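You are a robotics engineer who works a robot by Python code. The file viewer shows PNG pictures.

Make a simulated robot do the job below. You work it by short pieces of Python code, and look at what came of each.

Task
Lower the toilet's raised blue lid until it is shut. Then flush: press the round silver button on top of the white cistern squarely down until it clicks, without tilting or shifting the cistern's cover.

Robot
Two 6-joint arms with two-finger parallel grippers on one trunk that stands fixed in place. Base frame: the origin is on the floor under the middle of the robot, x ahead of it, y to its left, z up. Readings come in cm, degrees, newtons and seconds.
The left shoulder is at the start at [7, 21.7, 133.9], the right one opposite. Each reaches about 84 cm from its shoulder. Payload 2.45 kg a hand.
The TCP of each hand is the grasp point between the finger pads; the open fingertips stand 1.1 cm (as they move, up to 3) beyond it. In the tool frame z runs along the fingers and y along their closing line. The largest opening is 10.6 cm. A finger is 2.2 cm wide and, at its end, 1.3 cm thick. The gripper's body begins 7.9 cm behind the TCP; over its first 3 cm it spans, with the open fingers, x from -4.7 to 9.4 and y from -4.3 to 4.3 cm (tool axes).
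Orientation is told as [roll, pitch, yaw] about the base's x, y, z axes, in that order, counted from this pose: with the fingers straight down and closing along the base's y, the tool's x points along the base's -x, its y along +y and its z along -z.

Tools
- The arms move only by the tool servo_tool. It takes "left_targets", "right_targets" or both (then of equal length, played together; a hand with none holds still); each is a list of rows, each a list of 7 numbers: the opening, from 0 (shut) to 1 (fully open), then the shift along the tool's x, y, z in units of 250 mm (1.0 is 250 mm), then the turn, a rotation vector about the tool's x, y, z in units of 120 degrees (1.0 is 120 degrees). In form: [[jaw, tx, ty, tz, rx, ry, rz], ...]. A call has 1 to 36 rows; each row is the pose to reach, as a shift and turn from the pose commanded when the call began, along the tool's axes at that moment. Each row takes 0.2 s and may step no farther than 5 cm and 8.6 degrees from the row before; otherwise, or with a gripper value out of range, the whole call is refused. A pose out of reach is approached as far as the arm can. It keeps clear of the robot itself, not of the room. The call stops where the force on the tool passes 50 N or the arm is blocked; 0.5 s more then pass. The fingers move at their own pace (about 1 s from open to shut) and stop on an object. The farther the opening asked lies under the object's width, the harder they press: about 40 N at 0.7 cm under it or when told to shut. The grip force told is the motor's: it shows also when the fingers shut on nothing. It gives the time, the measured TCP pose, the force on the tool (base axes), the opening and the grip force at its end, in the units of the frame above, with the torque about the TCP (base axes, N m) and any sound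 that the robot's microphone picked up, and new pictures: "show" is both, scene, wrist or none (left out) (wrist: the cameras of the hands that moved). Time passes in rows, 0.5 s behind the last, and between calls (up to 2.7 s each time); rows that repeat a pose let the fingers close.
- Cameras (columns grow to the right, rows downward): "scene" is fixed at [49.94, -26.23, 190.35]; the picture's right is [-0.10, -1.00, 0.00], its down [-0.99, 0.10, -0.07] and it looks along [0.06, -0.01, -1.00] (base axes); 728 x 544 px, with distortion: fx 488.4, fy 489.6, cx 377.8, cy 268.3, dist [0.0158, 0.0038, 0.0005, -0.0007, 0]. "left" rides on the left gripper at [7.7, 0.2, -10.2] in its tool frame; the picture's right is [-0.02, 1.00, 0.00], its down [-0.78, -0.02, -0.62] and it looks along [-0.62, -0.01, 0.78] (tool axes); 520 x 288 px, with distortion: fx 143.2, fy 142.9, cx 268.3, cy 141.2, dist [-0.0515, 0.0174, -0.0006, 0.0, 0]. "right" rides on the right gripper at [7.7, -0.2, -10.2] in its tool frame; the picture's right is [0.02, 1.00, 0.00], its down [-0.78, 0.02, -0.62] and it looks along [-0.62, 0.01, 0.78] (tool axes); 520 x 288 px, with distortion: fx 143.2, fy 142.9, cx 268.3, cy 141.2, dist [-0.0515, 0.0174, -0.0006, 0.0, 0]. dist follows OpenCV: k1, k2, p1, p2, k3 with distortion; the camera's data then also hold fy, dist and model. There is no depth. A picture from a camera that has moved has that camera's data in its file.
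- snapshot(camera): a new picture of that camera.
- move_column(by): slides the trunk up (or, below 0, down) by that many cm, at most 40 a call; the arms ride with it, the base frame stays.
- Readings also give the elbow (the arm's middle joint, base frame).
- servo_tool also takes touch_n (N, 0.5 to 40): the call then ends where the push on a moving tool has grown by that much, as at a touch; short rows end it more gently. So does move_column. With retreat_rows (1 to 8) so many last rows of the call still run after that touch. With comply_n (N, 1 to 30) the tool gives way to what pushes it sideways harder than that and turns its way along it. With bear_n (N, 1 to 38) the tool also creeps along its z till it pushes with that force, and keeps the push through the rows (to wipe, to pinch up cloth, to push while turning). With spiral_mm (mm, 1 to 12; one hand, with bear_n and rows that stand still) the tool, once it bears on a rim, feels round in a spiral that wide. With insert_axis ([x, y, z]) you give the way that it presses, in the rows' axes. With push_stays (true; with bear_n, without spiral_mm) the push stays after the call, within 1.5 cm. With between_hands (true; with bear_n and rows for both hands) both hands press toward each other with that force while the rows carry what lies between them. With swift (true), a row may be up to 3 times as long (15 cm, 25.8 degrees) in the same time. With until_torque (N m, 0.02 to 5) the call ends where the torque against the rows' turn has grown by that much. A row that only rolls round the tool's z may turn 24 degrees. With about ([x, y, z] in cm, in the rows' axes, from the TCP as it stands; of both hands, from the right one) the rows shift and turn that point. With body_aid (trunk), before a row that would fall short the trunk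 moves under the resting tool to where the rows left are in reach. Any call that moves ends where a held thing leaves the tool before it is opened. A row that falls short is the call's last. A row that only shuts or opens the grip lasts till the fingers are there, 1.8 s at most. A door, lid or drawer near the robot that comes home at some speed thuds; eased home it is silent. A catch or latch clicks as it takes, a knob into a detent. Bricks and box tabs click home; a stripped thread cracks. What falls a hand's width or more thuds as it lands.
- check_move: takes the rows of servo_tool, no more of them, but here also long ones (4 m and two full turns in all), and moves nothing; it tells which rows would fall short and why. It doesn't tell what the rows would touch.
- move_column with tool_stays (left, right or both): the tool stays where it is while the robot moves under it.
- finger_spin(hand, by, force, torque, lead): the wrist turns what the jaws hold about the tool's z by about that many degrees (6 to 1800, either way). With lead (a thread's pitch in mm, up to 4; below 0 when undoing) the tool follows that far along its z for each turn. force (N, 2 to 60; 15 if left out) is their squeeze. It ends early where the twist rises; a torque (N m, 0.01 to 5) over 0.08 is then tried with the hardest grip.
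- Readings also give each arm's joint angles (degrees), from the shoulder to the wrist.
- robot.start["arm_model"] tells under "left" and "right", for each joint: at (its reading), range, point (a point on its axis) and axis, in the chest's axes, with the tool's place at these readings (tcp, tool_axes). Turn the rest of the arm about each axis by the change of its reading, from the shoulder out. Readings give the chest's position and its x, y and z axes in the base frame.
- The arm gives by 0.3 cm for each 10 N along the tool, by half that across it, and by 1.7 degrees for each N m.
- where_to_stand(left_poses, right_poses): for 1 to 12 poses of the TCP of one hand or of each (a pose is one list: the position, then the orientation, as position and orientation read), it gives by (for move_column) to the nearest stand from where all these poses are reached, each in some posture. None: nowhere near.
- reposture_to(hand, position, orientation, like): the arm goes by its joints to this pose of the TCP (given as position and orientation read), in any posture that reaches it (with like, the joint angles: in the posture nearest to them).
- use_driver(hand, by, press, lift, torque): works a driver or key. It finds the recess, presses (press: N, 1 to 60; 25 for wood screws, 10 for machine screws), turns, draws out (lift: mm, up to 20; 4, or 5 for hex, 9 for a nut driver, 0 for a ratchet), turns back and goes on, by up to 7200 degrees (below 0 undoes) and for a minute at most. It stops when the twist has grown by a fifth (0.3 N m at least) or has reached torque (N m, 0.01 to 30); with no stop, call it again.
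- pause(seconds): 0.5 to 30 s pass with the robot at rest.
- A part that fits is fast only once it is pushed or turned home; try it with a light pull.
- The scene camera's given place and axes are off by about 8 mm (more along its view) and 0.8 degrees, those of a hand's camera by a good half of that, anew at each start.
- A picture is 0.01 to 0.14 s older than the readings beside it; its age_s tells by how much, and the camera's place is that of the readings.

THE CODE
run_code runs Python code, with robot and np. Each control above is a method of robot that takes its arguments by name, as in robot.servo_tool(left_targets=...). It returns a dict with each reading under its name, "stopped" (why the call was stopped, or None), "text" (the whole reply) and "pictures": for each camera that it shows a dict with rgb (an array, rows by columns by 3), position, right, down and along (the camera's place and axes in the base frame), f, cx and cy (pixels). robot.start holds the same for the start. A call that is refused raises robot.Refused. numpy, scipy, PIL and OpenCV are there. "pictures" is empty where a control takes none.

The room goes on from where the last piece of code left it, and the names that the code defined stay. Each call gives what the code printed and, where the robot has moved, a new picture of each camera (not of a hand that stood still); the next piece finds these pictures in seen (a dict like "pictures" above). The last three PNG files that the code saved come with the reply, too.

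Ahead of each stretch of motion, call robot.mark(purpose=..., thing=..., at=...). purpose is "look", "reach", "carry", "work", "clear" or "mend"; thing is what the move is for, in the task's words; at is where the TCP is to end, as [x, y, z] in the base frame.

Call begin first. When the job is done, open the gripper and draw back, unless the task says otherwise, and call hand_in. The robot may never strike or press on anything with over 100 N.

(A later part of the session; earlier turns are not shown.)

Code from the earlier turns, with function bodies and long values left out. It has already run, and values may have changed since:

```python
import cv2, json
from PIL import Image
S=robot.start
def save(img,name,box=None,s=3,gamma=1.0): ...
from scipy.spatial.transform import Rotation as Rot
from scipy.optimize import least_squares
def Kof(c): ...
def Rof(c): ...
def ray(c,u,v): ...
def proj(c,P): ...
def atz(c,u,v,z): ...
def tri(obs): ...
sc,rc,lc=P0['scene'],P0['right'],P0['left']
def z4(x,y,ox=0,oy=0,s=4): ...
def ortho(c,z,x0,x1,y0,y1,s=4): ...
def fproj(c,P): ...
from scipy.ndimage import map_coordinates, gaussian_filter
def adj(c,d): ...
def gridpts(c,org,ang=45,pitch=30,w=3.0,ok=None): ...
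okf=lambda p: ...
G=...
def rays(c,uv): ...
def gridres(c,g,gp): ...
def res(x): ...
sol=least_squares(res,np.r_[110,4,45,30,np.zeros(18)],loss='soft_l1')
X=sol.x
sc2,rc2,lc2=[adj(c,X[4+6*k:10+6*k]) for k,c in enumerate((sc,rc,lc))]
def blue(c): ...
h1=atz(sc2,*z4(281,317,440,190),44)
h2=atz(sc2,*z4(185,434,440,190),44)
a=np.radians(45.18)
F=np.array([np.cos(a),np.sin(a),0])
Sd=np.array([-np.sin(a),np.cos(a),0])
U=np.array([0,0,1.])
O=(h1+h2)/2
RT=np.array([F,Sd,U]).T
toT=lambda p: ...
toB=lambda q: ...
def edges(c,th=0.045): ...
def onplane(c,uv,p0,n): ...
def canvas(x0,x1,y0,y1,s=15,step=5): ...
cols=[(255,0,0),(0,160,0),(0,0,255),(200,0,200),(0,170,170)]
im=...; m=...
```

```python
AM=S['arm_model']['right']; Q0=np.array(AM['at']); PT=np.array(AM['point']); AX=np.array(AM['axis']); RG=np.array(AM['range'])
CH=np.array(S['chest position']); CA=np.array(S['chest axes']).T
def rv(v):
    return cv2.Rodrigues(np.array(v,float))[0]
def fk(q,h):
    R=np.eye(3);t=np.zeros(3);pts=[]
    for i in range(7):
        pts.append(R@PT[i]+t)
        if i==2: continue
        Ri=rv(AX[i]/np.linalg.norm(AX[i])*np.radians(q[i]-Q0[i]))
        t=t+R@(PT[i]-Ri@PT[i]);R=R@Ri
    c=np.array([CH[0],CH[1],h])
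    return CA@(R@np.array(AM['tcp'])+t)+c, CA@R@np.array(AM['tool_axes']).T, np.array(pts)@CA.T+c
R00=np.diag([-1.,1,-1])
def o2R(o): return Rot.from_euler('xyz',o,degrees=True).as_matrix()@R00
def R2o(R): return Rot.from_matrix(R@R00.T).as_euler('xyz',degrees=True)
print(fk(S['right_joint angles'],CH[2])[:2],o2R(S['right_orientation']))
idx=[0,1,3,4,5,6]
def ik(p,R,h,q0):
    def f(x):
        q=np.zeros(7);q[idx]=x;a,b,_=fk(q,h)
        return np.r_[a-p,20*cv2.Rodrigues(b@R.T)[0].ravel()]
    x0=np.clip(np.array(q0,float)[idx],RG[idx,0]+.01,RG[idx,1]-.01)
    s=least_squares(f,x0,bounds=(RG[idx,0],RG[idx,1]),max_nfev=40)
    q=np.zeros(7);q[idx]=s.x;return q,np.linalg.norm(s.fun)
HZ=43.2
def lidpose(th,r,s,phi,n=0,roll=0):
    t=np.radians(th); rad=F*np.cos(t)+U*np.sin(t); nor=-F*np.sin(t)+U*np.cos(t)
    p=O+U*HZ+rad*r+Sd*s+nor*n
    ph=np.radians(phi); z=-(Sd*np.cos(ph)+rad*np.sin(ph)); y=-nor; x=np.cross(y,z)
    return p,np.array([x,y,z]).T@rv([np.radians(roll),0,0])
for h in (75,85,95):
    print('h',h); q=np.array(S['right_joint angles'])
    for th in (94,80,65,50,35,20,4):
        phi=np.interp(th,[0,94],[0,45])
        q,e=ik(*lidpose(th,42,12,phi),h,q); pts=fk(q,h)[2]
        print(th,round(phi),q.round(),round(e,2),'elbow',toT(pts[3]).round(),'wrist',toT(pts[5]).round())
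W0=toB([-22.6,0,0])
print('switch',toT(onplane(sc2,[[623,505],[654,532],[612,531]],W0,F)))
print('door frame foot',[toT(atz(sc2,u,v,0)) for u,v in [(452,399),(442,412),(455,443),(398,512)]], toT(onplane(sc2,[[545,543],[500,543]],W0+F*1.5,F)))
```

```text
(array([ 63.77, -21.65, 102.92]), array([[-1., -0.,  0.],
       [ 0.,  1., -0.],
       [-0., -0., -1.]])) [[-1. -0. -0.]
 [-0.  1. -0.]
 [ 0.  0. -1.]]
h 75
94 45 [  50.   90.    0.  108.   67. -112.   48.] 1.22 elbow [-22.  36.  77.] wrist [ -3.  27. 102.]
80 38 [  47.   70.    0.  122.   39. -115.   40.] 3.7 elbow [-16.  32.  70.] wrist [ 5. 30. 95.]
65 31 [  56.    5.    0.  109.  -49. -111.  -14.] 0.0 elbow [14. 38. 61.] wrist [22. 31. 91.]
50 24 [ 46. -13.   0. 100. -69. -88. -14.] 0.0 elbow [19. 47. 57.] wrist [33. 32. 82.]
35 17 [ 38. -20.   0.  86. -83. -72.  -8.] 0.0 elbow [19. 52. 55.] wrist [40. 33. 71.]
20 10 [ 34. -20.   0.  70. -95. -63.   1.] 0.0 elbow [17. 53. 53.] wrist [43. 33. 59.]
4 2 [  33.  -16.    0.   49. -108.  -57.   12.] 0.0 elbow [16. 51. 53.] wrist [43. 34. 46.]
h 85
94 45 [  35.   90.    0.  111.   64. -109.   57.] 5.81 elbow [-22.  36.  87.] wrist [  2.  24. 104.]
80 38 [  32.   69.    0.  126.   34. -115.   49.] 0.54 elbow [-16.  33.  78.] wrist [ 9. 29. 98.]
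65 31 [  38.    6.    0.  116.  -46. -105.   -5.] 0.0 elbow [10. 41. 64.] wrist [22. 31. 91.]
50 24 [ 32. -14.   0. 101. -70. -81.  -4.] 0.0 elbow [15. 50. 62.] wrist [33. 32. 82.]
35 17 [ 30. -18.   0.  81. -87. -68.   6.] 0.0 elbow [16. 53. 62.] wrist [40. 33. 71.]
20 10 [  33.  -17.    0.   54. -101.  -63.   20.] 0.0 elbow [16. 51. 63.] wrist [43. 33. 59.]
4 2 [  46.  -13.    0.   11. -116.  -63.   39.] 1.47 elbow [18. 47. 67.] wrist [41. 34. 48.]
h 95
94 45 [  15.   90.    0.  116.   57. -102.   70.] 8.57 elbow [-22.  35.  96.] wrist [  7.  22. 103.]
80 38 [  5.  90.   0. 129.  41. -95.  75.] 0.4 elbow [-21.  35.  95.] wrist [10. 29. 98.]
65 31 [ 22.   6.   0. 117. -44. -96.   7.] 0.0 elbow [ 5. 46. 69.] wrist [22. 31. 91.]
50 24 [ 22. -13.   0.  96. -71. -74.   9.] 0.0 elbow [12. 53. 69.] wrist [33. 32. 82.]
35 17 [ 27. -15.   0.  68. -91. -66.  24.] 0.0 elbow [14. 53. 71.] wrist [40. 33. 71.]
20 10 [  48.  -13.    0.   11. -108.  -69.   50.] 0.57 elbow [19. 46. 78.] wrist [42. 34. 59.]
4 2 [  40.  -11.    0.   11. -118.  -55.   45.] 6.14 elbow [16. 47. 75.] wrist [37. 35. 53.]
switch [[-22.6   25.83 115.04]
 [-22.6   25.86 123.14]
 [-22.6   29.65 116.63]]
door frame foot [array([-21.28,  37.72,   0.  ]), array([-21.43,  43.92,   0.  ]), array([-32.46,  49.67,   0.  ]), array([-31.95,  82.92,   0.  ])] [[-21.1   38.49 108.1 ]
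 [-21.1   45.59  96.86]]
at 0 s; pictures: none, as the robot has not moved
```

```python
def margin(q): return np.min(np.r_[(q-RG[:,0])[idx],(RG[:,1]-q)[idx]])
for h in (78,):
  for r,s in ((43,11),(40,13)):
    for phi in (0,15,30):
        for roll in (-35,-25,-15,0,15):
            p,R=lidpose(94,r,s,phi,0,roll)
            q,e=ik(p,R,h,[40,20,0,120,-20,-100,0]); pts=fk(q,h)[2]
            print(h,r,phi,roll,q.round(),round(e,1),round(margin(q)),'elbow',toT(pts[3]).round(),'wrist',toT(pts[5]).round())
for h in (105,115,125,134):
    for phi in (0,20,40,60):
        p,R=lidpose(94,43,11,phi)
        q,e=ik(p,R,h,[0,30,0,100,20,-60,0]); pts=fk(q,h)[2]
        print(h,phi,q.round(),round(e,1),round(margin(q)),'elbow',toT(pts[3]).round(),'wrist',toT(pts[5]).round())
```

```text
78 43 0 -35 [ 50.  90.   0. 104.  70. -86.  27.] 16.0 29 elbow [-22.  36.  80.] wrist [ -4.  25. 105.]
78 43 0 -25 [ 38.  90.   0. 123.  41. -93.  59.] 14.3 21 elbow [-22.  36.  80.] wrist [ 5. 30. 98.]
78 43 0 -15 [ 31.  90.   0. 128.  28. -98.  69.] 12.0 16 elbow [-22.  35.  80.] wrist [ 7. 31. 93.]
78 43 0 0 [  24.   90.    0.  130.   17. -105.   75.] 8.4 10 elbow [-22.  35.  79.] wrist [ 8. 31. 90.]
78 43 0 15 [  21.   90.    0.  129.   12. -111.   78.] 4.7 4 elbow [-22.  35.  79.] wrist [ 9. 30. 88.]
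78 43 15 -35 [ 53.  90.   0.  93.  82. -91.  20.] 12.9 24 elbow [-22.  36.  80.] wrist [ -9.  21. 106.]
78 43 15 -25 [ 49.  90.   0. 108.  65. -95.  41.] 11.8 20 elbow [-22.  36.  80.] wrist [ -2.  26. 104.]
78 43 15 -15 [ 43.  90.   0. 117.  52. -99.  54.] 10.0 16 elbow [-22.  36.  80.] wrist [  2.  29. 101.]
78 43 15 0 [  37.   90.    0.  123.   39. -105.   63.] 6.9 10 elbow [-22.  36.  80.] wrist [ 5. 30. 97.]
78 43 15 15 [  31.   90.    0.  125.   30. -111.   68.] 3.5 4 elbow [-22.  35.  80.] wrist [ 7. 30. 94.]
78 43 30 -35 [ 53.  90.   0.  88.  88. -95.  22.] 9.9 20 elbow [-22.  36.  80.] wrist [-12.  19. 106.]
78 43 30 -25 [ 51.  90.   0.  99.  76. -98.  36.] 8.9 17 elbow [-22.  36.  80.] wrist [ -7.  23. 106.]
78 43 30 -15 [  49.   90.    0.  107.   66. -102.   45.] 7.4 13 elbow [-22.  36.  80.] wrist [ -3.  26. 104.]
78 43 30 0 [  43.   90.    0.  115.   55. -107.   54.] 4.7 8 elbow [-22.  36.  80.] wrist [  1.  28. 101.]
78 43 30 15 [  38.   90.    0.  119.   45. -113.   59.] 1.7 2 elbow [-22.  36.  80.] wrist [ 4. 28. 98.]
78 40 0 -35 [ 37.  90.   0. 127.  44. -94.  60.] 17.5 17 elbow [-22.  36.  80.] wrist [ 6. 32. 96.]
78 40 0 -25 [  26.   90.    0.  135.   25. -100.   75.] 15.2 9 elbow [-22.  35.  79.] wrist [ 9. 34. 90.]
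78 40 0 -15 [  21.   90.    0.  136.   18. -104.   80.] 12.7 8 elbow [-22.  35.  79.] wrist [10. 34. 88.]
78 40 0 0 [  17.   90.    0.  135.   12. -110.   82.] 9.0 5 elbow [-22.  35.  79.] wrist [10. 33. 86.]
78 40 0 15 [  14.   91.    0.  134.    9. -115.   85.] 5.2 0 elbow [-22.  35.  79.] wrist [10. 32. 85.]
78 40 15 -35 [ 50.  90.   0. 102.  77. -94.  31.] 15.0 21 elbow [-22.  36.  80.] wrist [ -5.  24. 105.]
78 40 15 -25 [ 44.  90.   0. 118.  59. -99.  53.] 13.4 16 elbow [-22.  36.  80.] wrist [  2.  29. 101.]
78 40 15 -15 [  38.   90.    0.  125.   48. -104.   64.] 11.4 11 elbow [-22.  36.  80.] wrist [ 5. 31. 97.]
78 40 15 0 [  31.   90.    0.  129.   37. -110.   71.] 7.9 5 elbow [-22.  35.  80.] wrist [ 7. 32. 93.]
78 40 15 15 [  26.   91.    0.  130.   30. -115.   75.] 4.4 0 elbow [-22.  36.  80.] wrist [ 8. 32. 91.]
78 40 30 -35 [ 51.  90.   0.  92.  87. -98.  27.] 12.1 17 elbow [-22.  36.  80.] wrist [ -9.  20. 105.]
78 40 30 -25 [  49.   90.    0.  105.   75. -101.   42.] 10.9 14 elbow [-22.  36.  80.] wrist [ -3.  25. 104.]
78 40 30 -15 [  45.   90.    0.  113.   65. -105.   52.] 9.1 10 elbow [-22.  36.  80.] wrist [  0.  27. 102.]
78 40 30 0 [  40.   90.    0.  120.   54. -111.   61.] 6.2 4 elbow [-22.  36.  80.] wrist [ 4. 29. 99.]
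78 40 30 15 [  33.   92.    0.  124.   47. -115.   66.] 3.0 0 elbow [-22.  36.  81.] wrist [ 6. 30. 96.]
105 0 [-47.  90.   0. 122. -32. -97. 132.] 4.6 18 elbow [-22.  36. 103.] wrist [ 2. 32. 82.]
105 20 [-33.  90.   0. 127.  -5. -93. 117.] 7.7 17 elbow [-22.  35. 103.] wrist [ 7. 31. 89.]
105 40 [-11.  90.   0. 121.  34. -89.  91.] 8.9 23 elbow [-21.  35. 104.] wrist [ 9. 25. 99.]
105 60 [  2.  90.   0. 104.  67. -89.  63.] 7.3 26 elbow [-21.  35. 105.] wrist [  4.  16. 106.]
115 0 [-50.  74.   0. 114. -47. -79. 133.] 0.0 16 elbow [-26.  41. 108.] wrist [-3. 33. 86.]
115 20 [-50.  90.   0. 119. -19. -80. 134.] 3.6 16 elbow [-22.  36. 113.] wrist [ 0. 32. 90.]
115 40 [-35.  90.   0. 118.  14. -73. 111.] 6.4 26 elbow [-22.  36. 113.] wrist [ 4. 27. 96.]
115 60 [-18.  90.   0. 105.  57. -70.  74.] 6.4 39 elbow [-22.  35. 114.] wrist [  4.  18. 104.]
125 0 [-31.  37.   0.  94. -77. -53. 130.] 0.0 35 elbow [-22.  52. 103.] wrist [-3. 33. 86.]
125 20 [-41.  60.   0. 108. -37. -56. 119.] 0.0 25 elbow [-26.  46. 112.] wrist [-4. 31. 93.]
125 40 [-51.  90.   0. 110.  -3. -54. 128.] 1.6 15 elbow [-22.  36. 123.] wrist [-2. 28. 99.]
125 60 [-38.  90.   0. 103.  43. -46.  88.] 2.9 28 elbow [-22.  36. 123.] wrist [ -1.  21. 104.]
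134 0 [ -19.   25.    0.   70. -102.  -49.  147.] 0.0 25 elbow [-15.  54. 108.] wrist [-3. 33. 86.]
134 20 [-28.  36.   0.  88. -57. -39. 116.] 0.0 38 elbow [-21.  52. 111.] wrist [-4. 31. 93.]
134 40 [-31.  51.   0.  96. -11. -41.  92.] 0.0 35 elbow [-24.  47. 117.] wrist [ -4.  28. 100.]
134 60 [-28.  62.   0.  94.  32. -44.  67.] 0.0 38 elbow [-24.  42. 120.] wrist [ -4.  22. 105.]
at 0 s; pictures: none, as the robot has not moved
```

```python
for h in (62,70,78):
    for phi in (0,15,30,45):
        for roll in (25,35,45):
            p,R=lidpose(94,42,12.5,phi,0,roll)
            q,e=ik(p,R,h,[60,20,0,110,-30,-100,0]); pts=fk(q,h)[2]
            print(h,phi,roll,q.round(),round(e,1),round(margin(q)),'elbow',toT(pts[3]).round(),'wrist',toT(pts[5]).round())
for h in (95,105,115,125):
    for phi in (0,20,40):
      for roll in (15,30):
        p,R=lidpose(94,42,12.5,phi,0,roll)
        q,e=ik(p,R,h,[0,30,0,100,-20,-60,40]); pts=fk(q,h)[2]
        print(h,phi,roll,q.round(),round(e,1),round(margin(q)),'elbow',toT(pts[3]).round(),'wrist',toT(pts[5]).round())
```

```text
62 0 25 [  62.   49.    0.  120.  -24. -110.   18.] 0.0 5 elbow [-5. 29. 56.] wrist [ 6. 32. 86.]
62 0 35 [  65.   36.    0.  114.  -46. -105.   11.] 0.0 10 elbow [ 2. 30. 55.] wrist [ 9. 30. 86.]
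62 0 45 [  67.   28.    0.  107.  -62. -101.   10.] 0.0 14 elbow [ 5. 30. 55.] wrist [12. 28. 86.]
62 15 25 [  75.   36.    0.  110.  -35. -115.   -0.] 1.0 0 elbow [ 2. 29. 59.] wrist [ 7. 31. 91.]
62 15 35 [  75.   30.    0.  106.  -50. -112.   -3.] 0.0 3 elbow [ 5. 29. 58.] wrist [ 9. 30. 91.]
62 15 45 [  76.   25.    0.  101.  -64. -108.   -3.] 0.0 7 elbow [ 7. 30. 58.] wrist [12. 27. 90.]
62 30 25 [  84.   28.    0.   97.  -48. -115.  -11.] 3.6 0 elbow [ 6. 30. 62.] wrist [ 8. 28. 94.]
62 30 35 [  84.   26.    0.   95.  -58. -115.  -13.] 1.7 0 elbow [ 8. 30. 62.] wrist [10. 27. 94.]
62 30 45 [  84.   23.    0.   91.  -67. -114.  -14.] 0.0 1 elbow [ 9. 30. 62.] wrist [12. 26. 94.]
62 45 25 [  92.   25.    0.   82.  -56. -115.  -18.] 6.3 0 elbow [ 8. 30. 66.] wrist [ 9. 24. 98.]
62 45 35 [  90.   23.    0.   82.  -64. -115.  -21.] 4.3 0 elbow [ 9. 31. 65.] wrist [11. 24. 97.]
62 45 45 [  89.   22.    0.   81.  -72. -115.  -22.] 2.3 0 elbow [ 9. 31. 65.] wrist [13. 23. 96.]
70 0 25 [  32.   90.    0.  129.   13. -113.   68.] 0.6 2 elbow [-22.  35.  72.] wrist [ 7. 32. 86.]
70 0 35 [  45.   53.    0.  124.  -31. -114.   31.] 0.0 1 elbow [-9. 31. 59.] wrist [ 9. 30. 86.]
70 0 45 [  50.   38.    0.  117.  -54. -109.   22.] 0.0 6 elbow [-1. 31. 57.] wrist [12. 28. 86.]
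70 15 25 [  40.   90.    0.  125.   28. -115.   59.] 1.0 0 elbow [-22.  36.  72.] wrist [ 5. 32. 90.]
70 15 35 [  57.   38.    0.  116.  -44. -115.    9.] 1.8 0 elbow [-0. 30. 60.] wrist [11. 29. 90.]
70 15 45 [  58.   34.    0.  112.  -55. -115.    6.] 0.1 0 elbow [ 2. 30. 60.] wrist [12. 27. 90.]
70 30 25 [  64.   34.    0.  109.  -42. -115.    0.] 6.1 0 elbow [ 2. 30. 62.] wrist [11. 27. 93.]
70 30 35 [  65.   30.    0.  106.  -54. -115.   -4.] 4.2 0 elbow [ 4. 30. 62.] wrist [13. 26. 93.]
70 30 45 [  66.   28.    0.  103.  -63. -115.   -6.] 2.4 0 elbow [ 5. 31. 62.] wrist [14. 25. 93.]
70 45 25 [  72.   29.    0.   97.  -51. -115.  -10.] 8.8 0 elbow [ 5. 30. 65.] wrist [12. 24. 96.]
70 45 35 [  72.   27.    0.   96.  -61. -115.  -15.] 6.8 0 elbow [ 7. 30. 65.] wrist [14. 23. 95.]
70 45 45 [  71.   25.    0.   94.  -68. -115.  -17.] 4.8 0 elbow [ 7. 31. 64.] wrist [15. 22. 94.]
78 0 25 [  14.   98.    0.  131.   16. -115.   89.] 2.6 0 elbow [-22.  36.  83.] wrist [10. 31. 87.]
78 0 35 [  27.   56.    0.  127.  -33. -115.   47.] 1.8 0 elbow [-13.  34.  65.] wrist [11. 29. 86.]
78 0 45 [  32.   46.    0.  123.  -47. -115.   38.] 0.3 0 elbow [-8. 34. 62.] wrist [13. 28. 86.]
78 15 25 [  24.   97.    0.  128.   32. -115.   77.] 1.7 0 elbow [-22.  36.  82.] wrist [ 8. 31. 92.]
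78 15 35 [  39.   42.    0.  121.  -42. -115.   25.] 3.6 0 elbow [-5. 33. 63.] wrist [13. 28. 89.]
78 15 45 [  41.   37.    0.  117.  -54. -115.   20.] 2.2 0 elbow [-2. 33. 62.] wrist [14. 26. 89.]
78 30 25 [  31.   97.    0.  123.   46. -115.   68.] 0.2 0 elbow [-23.  37.  83.] wrist [ 6. 29. 96.]
78 30 35 [  47.   34.    0.  114.  -50. -115.    9.] 6.0 0 elbow [ 0. 32. 63.] wrist [14. 26. 91.]
78 30 45 [  48.   31.    0.  110.  -60. -115.    5.] 4.5 0 elbow [ 2. 33. 63.] wrist [16. 25. 91.]
78 45 25 [  52.   35.    0.  107.  -41. -115.    5.] 10.4 0 elbow [ 0. 31. 65.] wrist [14. 23. 94.]
78 45 35 [  53.   29.    0.  105.  -56. -115.   -3.] 8.7 0 elbow [ 3. 32. 65.] wrist [16. 23. 93.]
78 45 45 [  54.   27.    0.  103.  -64. -115.   -7.] 6.9 0 elbow [ 4. 32. 65.] wrist [17. 22. 93.]
95 0 15 [ -24.   90.    0.  132.  -11. -112.  112.] 4.5 3 elbow [-22.  35.  94.] wrist [ 9. 32. 83.]
95 0 30 [ -14.   77.    0.  130.  -17. -115.   97.] 1.3 0 elbow [-22.  37.  88.] wrist [ 9. 31. 85.]
95 20 15 [  -7.   90.    0.  131.   17. -110.   98.] 5.8 5 elbow [-21.  35.  95.] wrist [10. 30. 92.]
95 20 30 [  -7.   92.    0.  129.   21. -115.   99.] 2.1 0 elbow [-21.  35.  96.] wrist [10. 29. 92.]
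95 40 15 [   8.   90.    0.  123.   44. -109.   80.] 5.5 6 elbow [-21.  35.  95.] wrist [ 9. 26. 99.]
95 40 30 [   5.   90.    0.  123.   40. -115.   82.] 1.8 0 elbow [-21.  35.  95.] wrist [ 9. 26. 98.]
105 0 15 [ -43.   90.    0.  127.  -20. -105.  128.] 1.4 10 elbow [-22.  36. 103.] wrist [ 4. 33. 84.]
105 0 30 [ -21.   54.    0.  123.  -39. -101.   93.] 0.0 14 elbow [-22.  44.  88.] wrist [ 8. 31. 86.]
105 20 15 [ -30.   90.    0.  129.    4. -101.  114.] 4.0 14 elbow [-22.  35. 104.] wrist [ 7. 31. 90.]
105 20 30 [ -25.   90.    0.  127.   12. -107.  112.] 0.4 8 elbow [-22.  35. 104.] wrist [ 8. 30. 92.]
105 40 15 [-14.  90.   0. 124.  32. -98.  95.] 5.2 17 elbow [-22.  35. 104.] wrist [ 9. 27. 97.]
105 40 30 [ -14.   90.    0.  123.   33. -104.   95.] 1.3 11 elbow [-22.  35. 104.] wrist [ 9. 26. 97.]
115 0 15 [-32.  45.   0. 114. -54. -77. 108.] 0.0 30 elbow [-24.  49.  96.] wrist [ 3. 33. 85.]
115 0 30 [-19.  32.   0. 109. -59. -84.  96.] 0.0 31 elbow [-17.  51.  90.] wrist [ 8. 31. 86.]
115 20 15 [-46.  90.   0. 123.  -6. -88. 127.] 0.4 20 elbow [-22.  36. 113.] wrist [ 3. 32. 92.]
115 20 30 [-20.  46.   0. 117. -28. -94.  85.] 0.0 21 elbow [-21.  46.  95.] wrist [ 7. 30. 92.]
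115 40 15 [-34.  90.   0. 121.  20. -83. 109.] 2.7 23 elbow [-22.  36. 113.] wrist [ 5. 28. 97.]
115 40 30 [-18.  64.   0. 118.   7. -99.  83.] 0.0 16 elbow [-22.  40. 102.] wrist [ 7. 27. 98.]
125 0 15 [-24.  27.   0.  93. -74. -63. 117.] 0.0 42 elbow [-18.  55.  99.] wrist [ 3. 33. 85.]
125 0 30 [-14.  20.   0.  88. -72. -74. 109.] 0.0 41 elbow [-12.  54.  97.] wrist [ 8. 31. 86.]
125 20 15 [-29.  40.   0. 107. -38. -67.  98.] 0.0 37 elbow [-22.  51. 104.] wrist [ 2. 32. 93.]
125 20 30 [-17.  28.   0. 100. -44. -78.  87.] 0.0 37 elbow [-16.  52.  99.] wrist [ 7. 30. 92.]
125 40 15 [-31.  61.   0. 112.  -1. -71.  92.] 0.0 32 elbow [-24.  43. 111.] wrist [ 2. 29. 99.]
125 40 30 [-15.  39.   0. 105. -16. -87.  73.] 0.0 28 elbow [-18.  47. 102.] wrist [ 7. 27. 98.]
at 0 s; pictures: none, as the robot has not moved
```

```python
from scipy.spatial.transform import Slerp
last=S
def cur(): return np.array(last['right_position']),o2R(last['right_orientation'])
def mkrows(poses,jaws,base=None):
    p0,R0=base or cur(); jaws=np.broadcast_to(jaws,len(poses))
    return [[float(j),*(R0.T@(p-p0)/25),*(Rot.from_matrix(R0.T@R).as_rotvec(degrees=True)/120)] for (p,R),j in zip(poses,jaws)]
def ease(n,k=0.6):
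    t=np.arange(1,n+1)/n; return (1-k)*t+k*(3*t*t-2*t**3)
def line(A,B,n,k=0.6):
    sl=Slerp([0,1],Rot.from_matrix([A[1],B[1]]))
    return [(A[0]+(B[0]-A[0])*t,sl(min(t,1)).as_matrix()) for t in ease(n,k)]
def sim(poses,h=None,q=None,every=1):
    q=np.array(last['right_joint angles']) if q is None else q
    hs=np.broadcast_to(last['chest position'][2] if h is None else h,len(poses))
    for i,((p,R),hh) in enumerate(zip(poses,hs)):
        q,e=ik(p,R,hh,q);pts=fk(q,hh)[2]
        if i%every==0 or i==len(poses)-1: print(i,round(hh),q.round(),round(e,1),'tcp',toT(p).round(),'elb',toT(pts[3]).round(),'wr',toT(pts[5]).round())
    return q
g=lidpose(94,43,11.5,20,0.5,25)
pre=(g[0]-g[1][:,2]*11,g[1])
path=line(cur(),pre,16)
q=sim(path,every=2)
q=sim(line(pre,g,3),q=q)
rows=mkrows(path,np.linspace(1,.65,16))
print(robot.check_move(right_targets=rows)['text'])
```

```text
0 134 [  48.    0.    0.   61.   -1. -107.    1.] 0.0 tcp [ 37.  18. 102.] elb [ 14.  41. 116.] wr [ 36.  19. 124.]
2 134 [  36.    1.    0.   78.   -5. -107.    5.] 0.0 tcp [ 33.  18. 101.] elb [ 11.  44. 112.] wr [ 33.  22. 122.]
4 134 [  23.    2.    0.   94.  -11. -103.   10.] 0.0 tcp [28. 19. 99.] elb [  7.  47. 108.] wr [ 28.  26. 120.]
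6 134 [  9.   4.   0. 106. -19. -94.  19.] 0.0 tcp [22. 19. 97.] elb [  1.  51. 105.] wr [ 23.  30. 116.]
8 134 [ -4.   6.   0. 112. -28. -83.  33.] 0.0 tcp [16. 20. 95.] elb [ -4.  56. 104.] wr [ 19.  34. 111.]
10 134 [-15.   8.   0. 113. -40. -74.  51.] 0.0 tcp [11. 20. 93.] elb [ -9.  59. 105.] wr [ 15.  37. 106.]
12 134 [-21.   9.   0. 110. -52. -70.  70.] 0.0 tcp [ 6. 20. 91.] elb [-11.  60. 105.] wr [ 12.  38. 102.]
14 134 [-24.  11.   0. 105. -60. -70.  85.] 0.0 tcp [ 2. 21. 90.] elb [-13.  61. 106.] wr [10. 39. 98.]
15 134 [-24.  11.   0. 104. -63. -70.  90.] 0.0 tcp [ 1. 21. 90.] elb [-13.  61. 106.] wr [10. 39. 97.]
0 134 [-22.  16.   0.  99. -58. -69.  92.] 0.0 tcp [-0. 18. 89.] elb [-14.  58. 106.] wr [ 8. 37. 96.]
1 134 [-18.  21.   0.  91. -54. -66.  96.] 0.0 tcp [-2. 14. 87.] elb [-14.  55. 107.] wr [ 6. 33. 94.]
2 134 [-15.  24.   0.  84. -53. -63.  98.] 0.0 tcp [-3. 12. 86.] elb [-14.  53. 107.] wr [ 5. 30. 93.]
every row is in reach
at 0 s; pictures: scene
```

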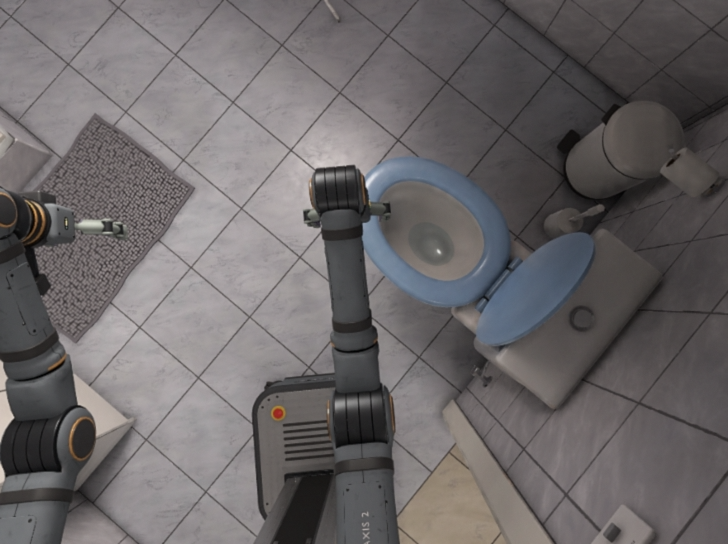

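```python
robot.mark(purpose='reach',thing="toilet's raised blue lid",at=[round(float(v),1) for v in pre[0]])
last=robot.servo_tool(right_targets=rows,show='both')
print(last['text']); V1=last['pictures']; L1=last
save(V1['right']['rgb'],'a.png',None,3,0.7)
save(V1['scene']['rgb'],'b.png',(340,130,700,544),3,0.7)
```

```text
t: 4.7
left_position: [64.03, 21.66, 108.99]
left_orientation: [-0.1, 0.0, 0.0]
left_force: [0.0, 0.7, -0.3]
left_torque: [0.01, -0.01, 0.01]
left_grip_width: 10.61
left_grip_force: 0.1
left_joint angles: [56.2, 0.0, 0.0, 59.0, 0.0, -115.2, 0.0]
left_elbow: [33.39, 21.56, 119.9]
right_position: [35.77, -45.66, 90.06]
right_orientation: [-12.7, -69.7, -56.5]
right_force: [-1.7, 0.2, 0.9]
right_torque: [0.01, -0.01, 0.0]
right_grip_width: 6.79
right_grip_force: 0.0
right_joint angles: [-24.9, 11.1, 0.0, 104.8, -62.4, -70.5, 89.8]
right_elbow: [-2.47, -27.21, 106.24]
right joints allow a turn about the tool's z of: [80.0, -260.0]
trunk travel left (down, up): [-81.2, 12.8]
chest position: [0.44, -0.11, 133.84]
chest axes: [[1.0, 0.0, -0.0025], [0.0, 1.0, 0.0004], [0.0025, -0.0004, 1.0]]
at 5 s; pictures: scene, right, a.png, b.png
```

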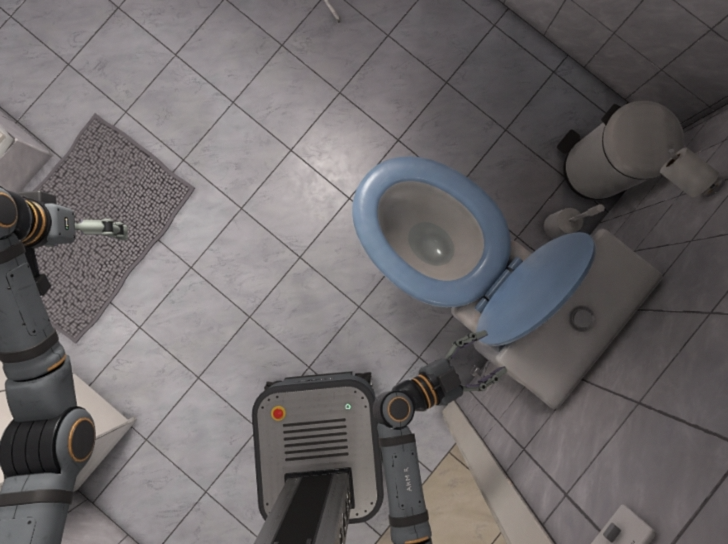

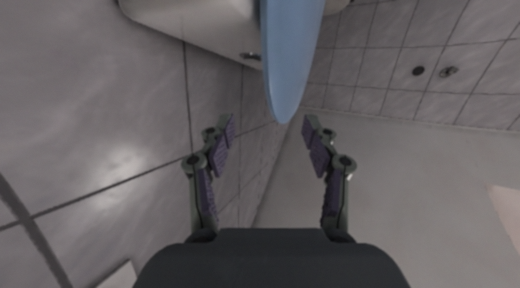

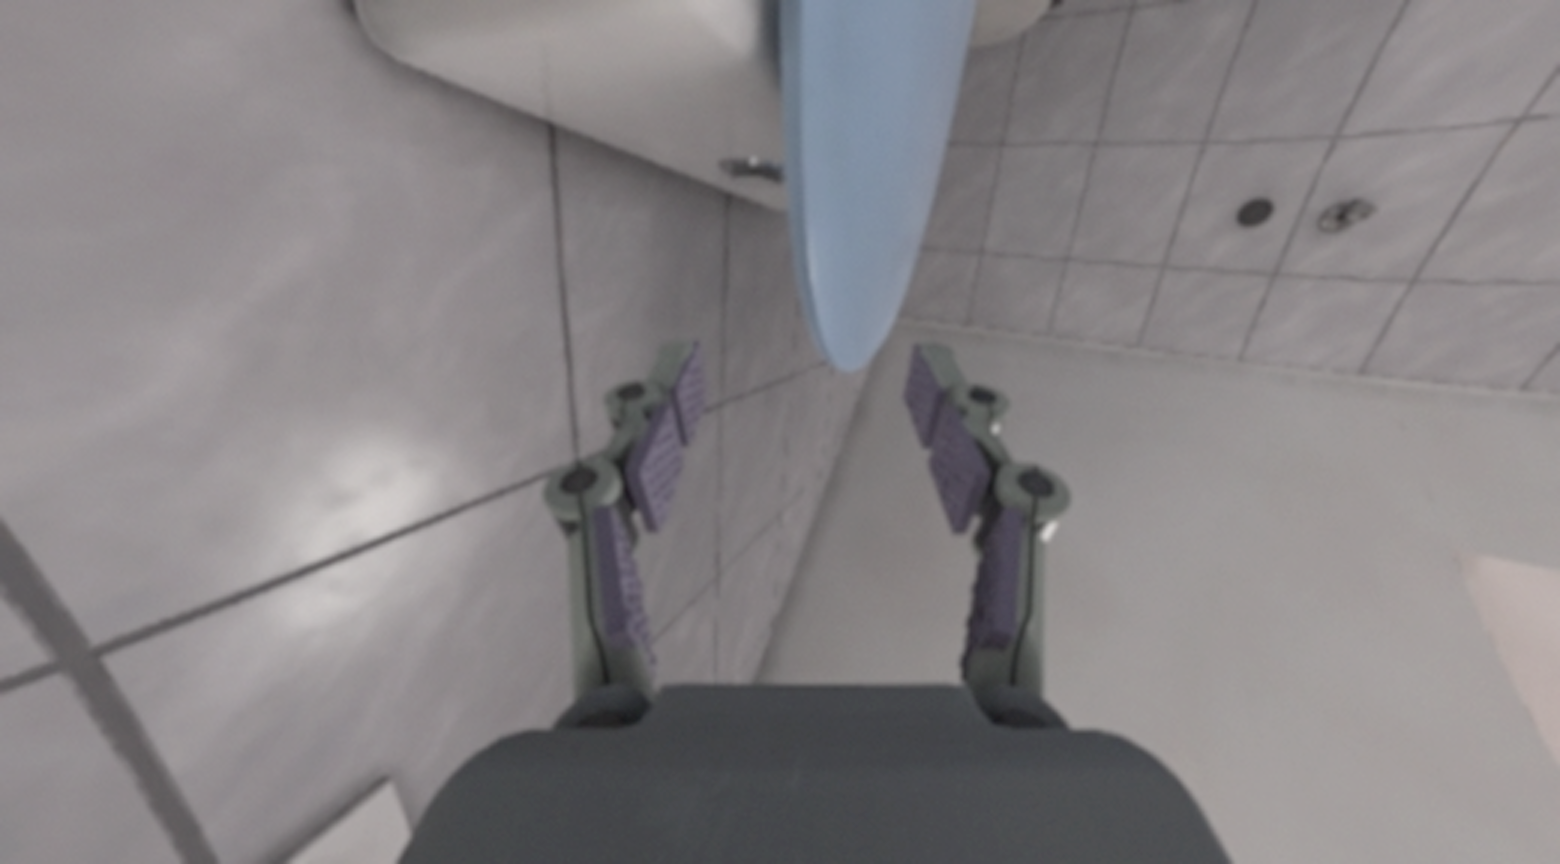

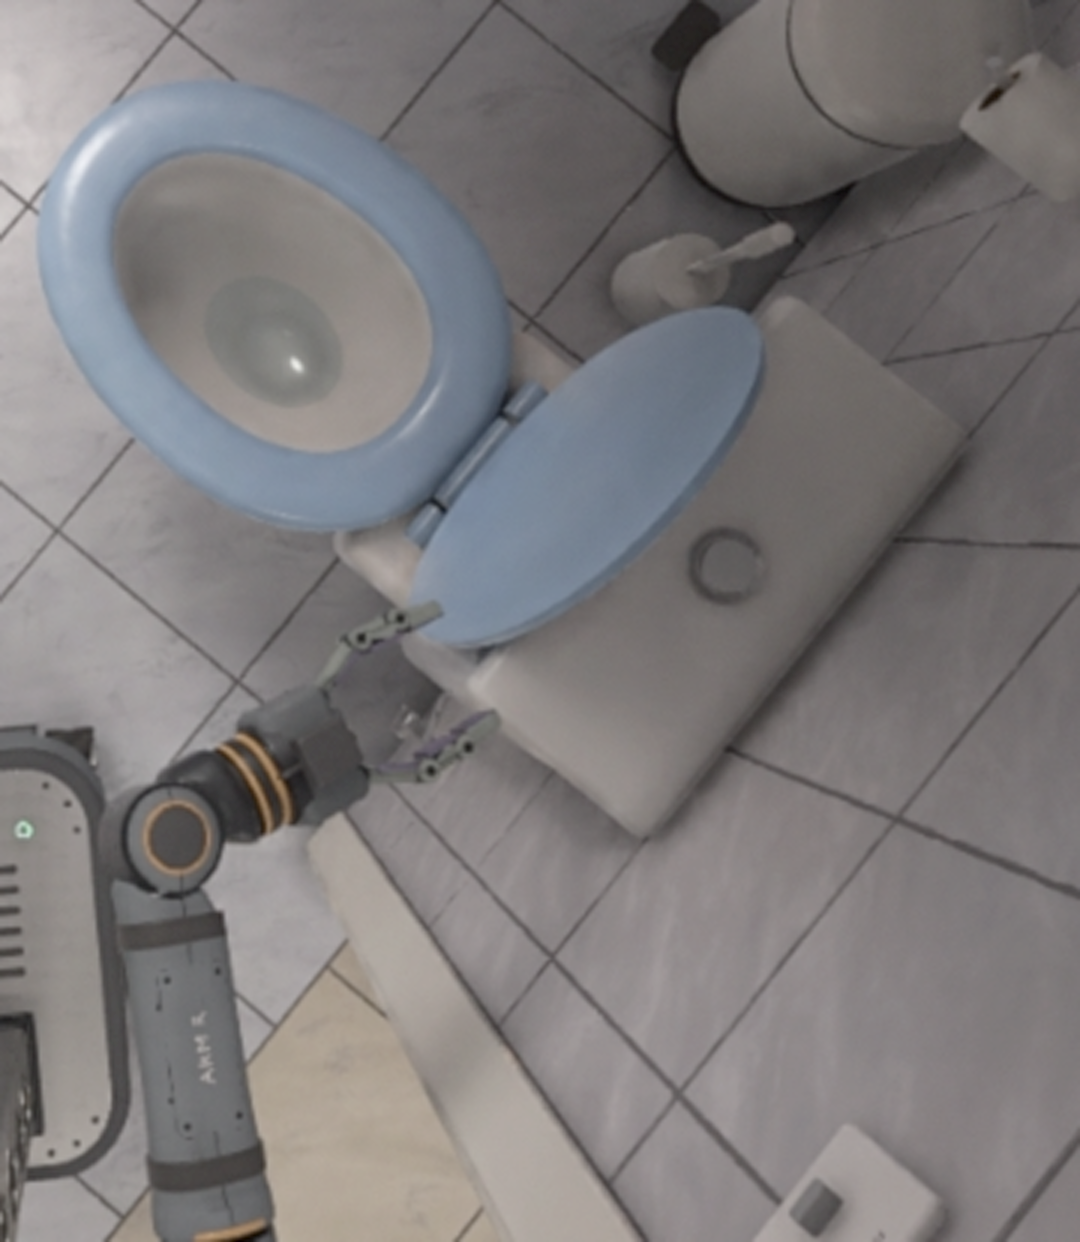

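```python
dR=X[10:16]; dS=X[4:10]
r1=adj(V1['right'],dR); s1=adj(V1['scene'],dS)
p,R=cur()
# fingertips check
for nm,c,ox,oy in (('scene adj',s1,340,130),('scene raw',V1['scene'],340,130),('r adj',r1,0,0),('r raw',V1['right'],0,0)):
    tips=[p+R@np.array([x,y,2.4]) for y in(3.4,-3.4) for x in (-1.1,1.1)]
    print(nm,((fproj(c,np.array(tips))-[ox,oy]+.5)*3-.5).round().tolist())
b,e=tri([(sc2,*z4(572,516,440,190)),(r1,*z4(755,169,0,0,3))]);print('button',toT(b),e)
# silhouettes
def sil_scene():
    pts=[(147,570),(160,600),(185,617),(220,624),(260,619),(300,604),(350,577),(400,543),(450,502),(500,452),(550,394),(585,338),(610,285),(621,240),(617,205),(600,178),(565,169),(520,173),(470,190),(420,215),(380,243),(340,280),(290,332),(240,390),(200,437),(170,488),(153,530)]
    return np.array([z4(x,y,440,190) for x,y in pts])
def pick(c,cond):
    e=np.vstack(edges(c,0.055)); return e[cond(e)][::12]
sil=[(sc2,sil_scene()),(rc2,pick(rc2,lambda e:(e[:,0]>3)&(e[:,0]<140)&(e[:,1]>20)&(e[:,1]<60))),(lc2,pick(lc2,lambda e:(e[:,0]>3)&(e[:,0]<44)&(e[:,1]>20)&(e[:,1]<60))),(r1,pick(r1,lambda e:(e[:,0]>250)&(e[:,0]<330)&(e[:,1]>3)&(e[:,1]<125)&~((e[:,0]>299)&(e[:,1]>110))))]
print([len(s[1]) for s in sil])
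def outline(x,n=180):
    rc_,a1,a2,b,e1,e2=x
    t=np.linspace(0,2*np.pi,n,endpoint=False);c,s=np.cos(t),np.sin(t)
    e=np.where(c>0,e1,e2);aa=np.where(c>0,a1,a2)
    return rc_+aa*np.sign(c)*abs(c)**(2/e), b*np.sign(s)*abs(s)**(2/e)
def lidpts(x,th=None):
    th0,n0,t,s0=x[:4]; r,s=outline(x[4:10]); a=np.radians(th0 if th is None else th)
    rad=F*np.cos(a)+U*np.sin(a); nor=-F*np.sin(a)+U*np.cos(a)
    P=O+U*HZ+np.outer(r,rad)+np.outer(s+s0,Sd)
    return np.vstack([P+nor*n0,P+nor*(n0+t)])
from scipy.spatial import ConvexHull
def silres(c,uv,P):
    d=rays(c,uv); D=P-c['position']; Dn=D/np.linalg.norm(D,axis=1)[:,None]
    m=Dn.mean(0);m/=np.linalg.norm(m);e1=np.cross(m,[.3,.5,.1]);e1/=np.linalg.norm(e1);e2=np.cross(m,e1)
    g=lambda v:np.c_[v@e1,v@e2]/(v@m)[:,None]
    H=ConvexHull(g(Dn)).equations
    N=np.outer(H[:,0],e1)+np.outer(H[:,1],e2)+np.outer(H[:,2],m);N/=np.linalg.norm(N,axis=1)[:,None]
    return (d@N.T).max(1)*c['f']
x0=np.array([93,1,1.5,0,24,27,22,19,2.3,2.6]);sg=np.array([5,1,1,.4,2,2,2,2,.3,.4])
def rs(x): 
    P=lidpts(x);return np.concatenate([silres(c,uv,P)/.6 for c,uv in sil]+[(x-x0)/sg])
so=least_squares(rs,x0,loss='soft_l1');LX=so.x;print(LX,[np.abs(silres(c,uv,lidpts(LX))).mean() for c,uv in sil])
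def overlay(c,P,name,box=None,s=3,g=.7):
    img=c['rgb'];box=box or (0,0,img.shape[1],img.shape[0])
    im=cv2.resize(img[box[1]:box[3],box[0]:box[2]],None,fx=s,fy=s,interpolation=cv2.INTER_CUBIC);im=(255*(im/255.)**g).astype(np.uint8)
    for k,PP in enumerate(P):
        for u in (fproj(c,PP)-box[:2]+.5)*s-.5: cv2.circle(im,(int(round(u[0])),int(round(u[1]))),1,cols[k%5],-1)
    Image.fromarray(im).save(name)
P=lidpts(LX)
overlay(r1,[P[:180],P[180:]],'a.png',(180,0,380,180),5);overlay(s1,[P[:180],P[180:],np.array(tips)],'b.png',(440,200,640,400),5)
```

```text
scene adj [[443.0, 612.0], [428.0, 617.0], [492.0, 705.0], [476.0, 708.0]]
scene raw [[431.0, 630.0], [416.0, 635.0], [480.0, 722.0], [464.0, 724.0]]
r adj [[896.0, 389.0], [905.0, 333.0], [705.0, 386.0], [697.0, 330.0]]
r raw [[904.0, 401.0], [915.0, 346.0], [715.0, 398.0], [707.0, 342.0]]
button [-13.62   0.01  78.82] [array([-0.32, -0.61]), array([-0.64,  0.06])]
[27, 47, 14, 83]
code11:22: RuntimeWarning: divide by zero encountered in power
  return rc_+aa*np.sign(c)*abs(c)**(2/e), b*np.sign(s)*abs(s)**(2/e)
code11:22: RuntimeWarning: invalid value encountered in multiply
  return rc_+aa*np.sign(c)*abs(c)**(2/e), b*np.sign(s)*abs(s)**(2/e)
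Traceback (most recent call last):
  File "code11", line 39, in <module>
    so=least_squares(rs,x0,loss='soft_l1');LX=so.x;print(LX,[np.abs(silres(c,uv,lidpts(LX))).mean() for c,uv in sil])
  File "code11", line 38, in rs
    P=lidpts(x);return np.concatenate([silres(c,uv,P)/.6 for c,uv in sil]+[(x-x0)/sg])
                                       ~~~~~~^^^^^^^^
  File "code11", line 33, in silres
    H=ConvexHull(g(Dn)).equations
      ~~~~~~~~~~^^^^^^^
ValueError: Points cannot contain NaN
at 5 s; pictures: none, as the robot has not moved
```

```python
def overlay(c,P,name,box=None,s=3,g=.7,uv=None):
    img=c['rgb'];box=box or (0,0,img.shape[1],img.shape[0])
    im=cv2.resize(img[box[1]:box[3],box[0]:box[2]],None,fx=s,fy=s,interpolation=cv2.INTER_CUBIC);im=(255*(im/255.)**g).astype(np.uint8)
    for k,PP in enumerate(P):
        for u in (fproj(c,PP)-box[:2]+.5)*s-.5: cv2.circle(im,(int(round(u[0])),int(round(u[1]))),1,cols[k%5],-1)
    if uv is not None:
        for u in (uv-box[:2]+.5)*s-.5: cv2.circle(im,(int(round(u[0])),int(round(u[1]))),2,(255,255,0),1)
    Image.fromarray(im).save(name)
print([silres(c,uv,lidpts(x0)).round(1) for c,uv in sil])
so=least_squares(rs,x0,loss='cauchy',bounds=(x0-3*sg,x0+3*sg),x_scale=sg);LX=so.x;print(LX,[np.abs(silres(c,uv,lidpts(LX))).mean() for c,uv in sil])
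P=lidpts(LX)
overlay(r1,[P[:180],P[180:]],'a.png',(180,0,380,180),5,uv=sil[3][1]);overlay(s1,[P[:180],P[180:],np.array(tips)],'b.png',(440,200,640,400),5,uv=sil[0][1])
overlay(rc2,[P[:180],P[180:]],'c.png',(0,0,200,100),5,uv=sil[1][1])
```

```text
[array([ -3.6,  -5.6,  -6. ,  -6.9,  -6.7,  -6.6,  -6.2,  -5.7,  -5.1,  -4.8,  -4.6,  -5.8,  -7.3,  -9. , -10.1,  -7.2,  -4.7,  -3.1,  -2.2,  -0.9,
        -0.1,   0.1,   0.4,   0.7,   1.3,   0.1,  -1.5]), array([-2.3, -2.2, -2.3, -2.2, -2.1, -2.1, -2. , -1.9, -2. , -1.8, -1.8, -1.8, -1.8, -1.7, -1.7, -1.7, -1.5, -1.6, -1.6, -1.5, -1.4, -1.3, -1.3,
       -1.3, -1.3, -1.3, -1.2, -1.1, -1.1, -1.3, -1.2, -1.2, -1.1, -1.1, -1.1, -1.1, -1.1, -0.9, -1. , -0.8, -0.8, -0.7, -0.5, -0.5, -0.2,  0.1,
       -0.1]), array([-1. , -1.1, -1. , -0.9, -0.9, -0.9, -0.9, -0.8, -0.8, -0.7, -0.6, -0.5, -0.4, -0.2]), array([-10.6, -10.7, -10.9, -11.3, -11.5, -12. , -12. , -12.4, -12.8, -13.2, -13.5, -13.7, -13.6, -13.6, -13.7, -14. , -13.9, -13.1, -12.9, -13.6,
       -13.6, -14.1, -13.6, -13.3, -13.4, -13.3, -13.4, -13.2, -13. , -12.9, -13.1, -12.9, -12.9, -12.8, -12.6, -12.5, -12.2, -11.8, -10.8,  -8.7,
        -7.2,  -4.8,  -3.4,  -2.6,  -2.2,  -1.9,  -1.7,  -1.5,  -1.5,  -1.8,  -1.5,  -1.5,  -1.4,  -1.6,  -1.3,  -1.1,  -1.4,  -1.5,  -1.5,  -1.3,
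        -0.8,  -1. ,  -1. ,  -1.4,  -0.9,  -1.2,  -0.9,  -0.9,  -0.6,  -0.5,  -0.4,  -0.1,  -0.2,   0.1,  -0.2,  -0.1,  -0.4,  -0.1,  -0.2,  -0.3,
        -0.3,  -0.4,  -0.4])]
[92.98  0.96  0.93 -0.21 23.77 25.98 22.71 17.78  1.91  2.26] [np.float64(0.6212899185958263), np.float64(0.12231296287611539), np.float64(0.15466854027139593), np.float64(0.3206321464062526)]
at 5 s; pictures: a.png, b.png, c.png
```

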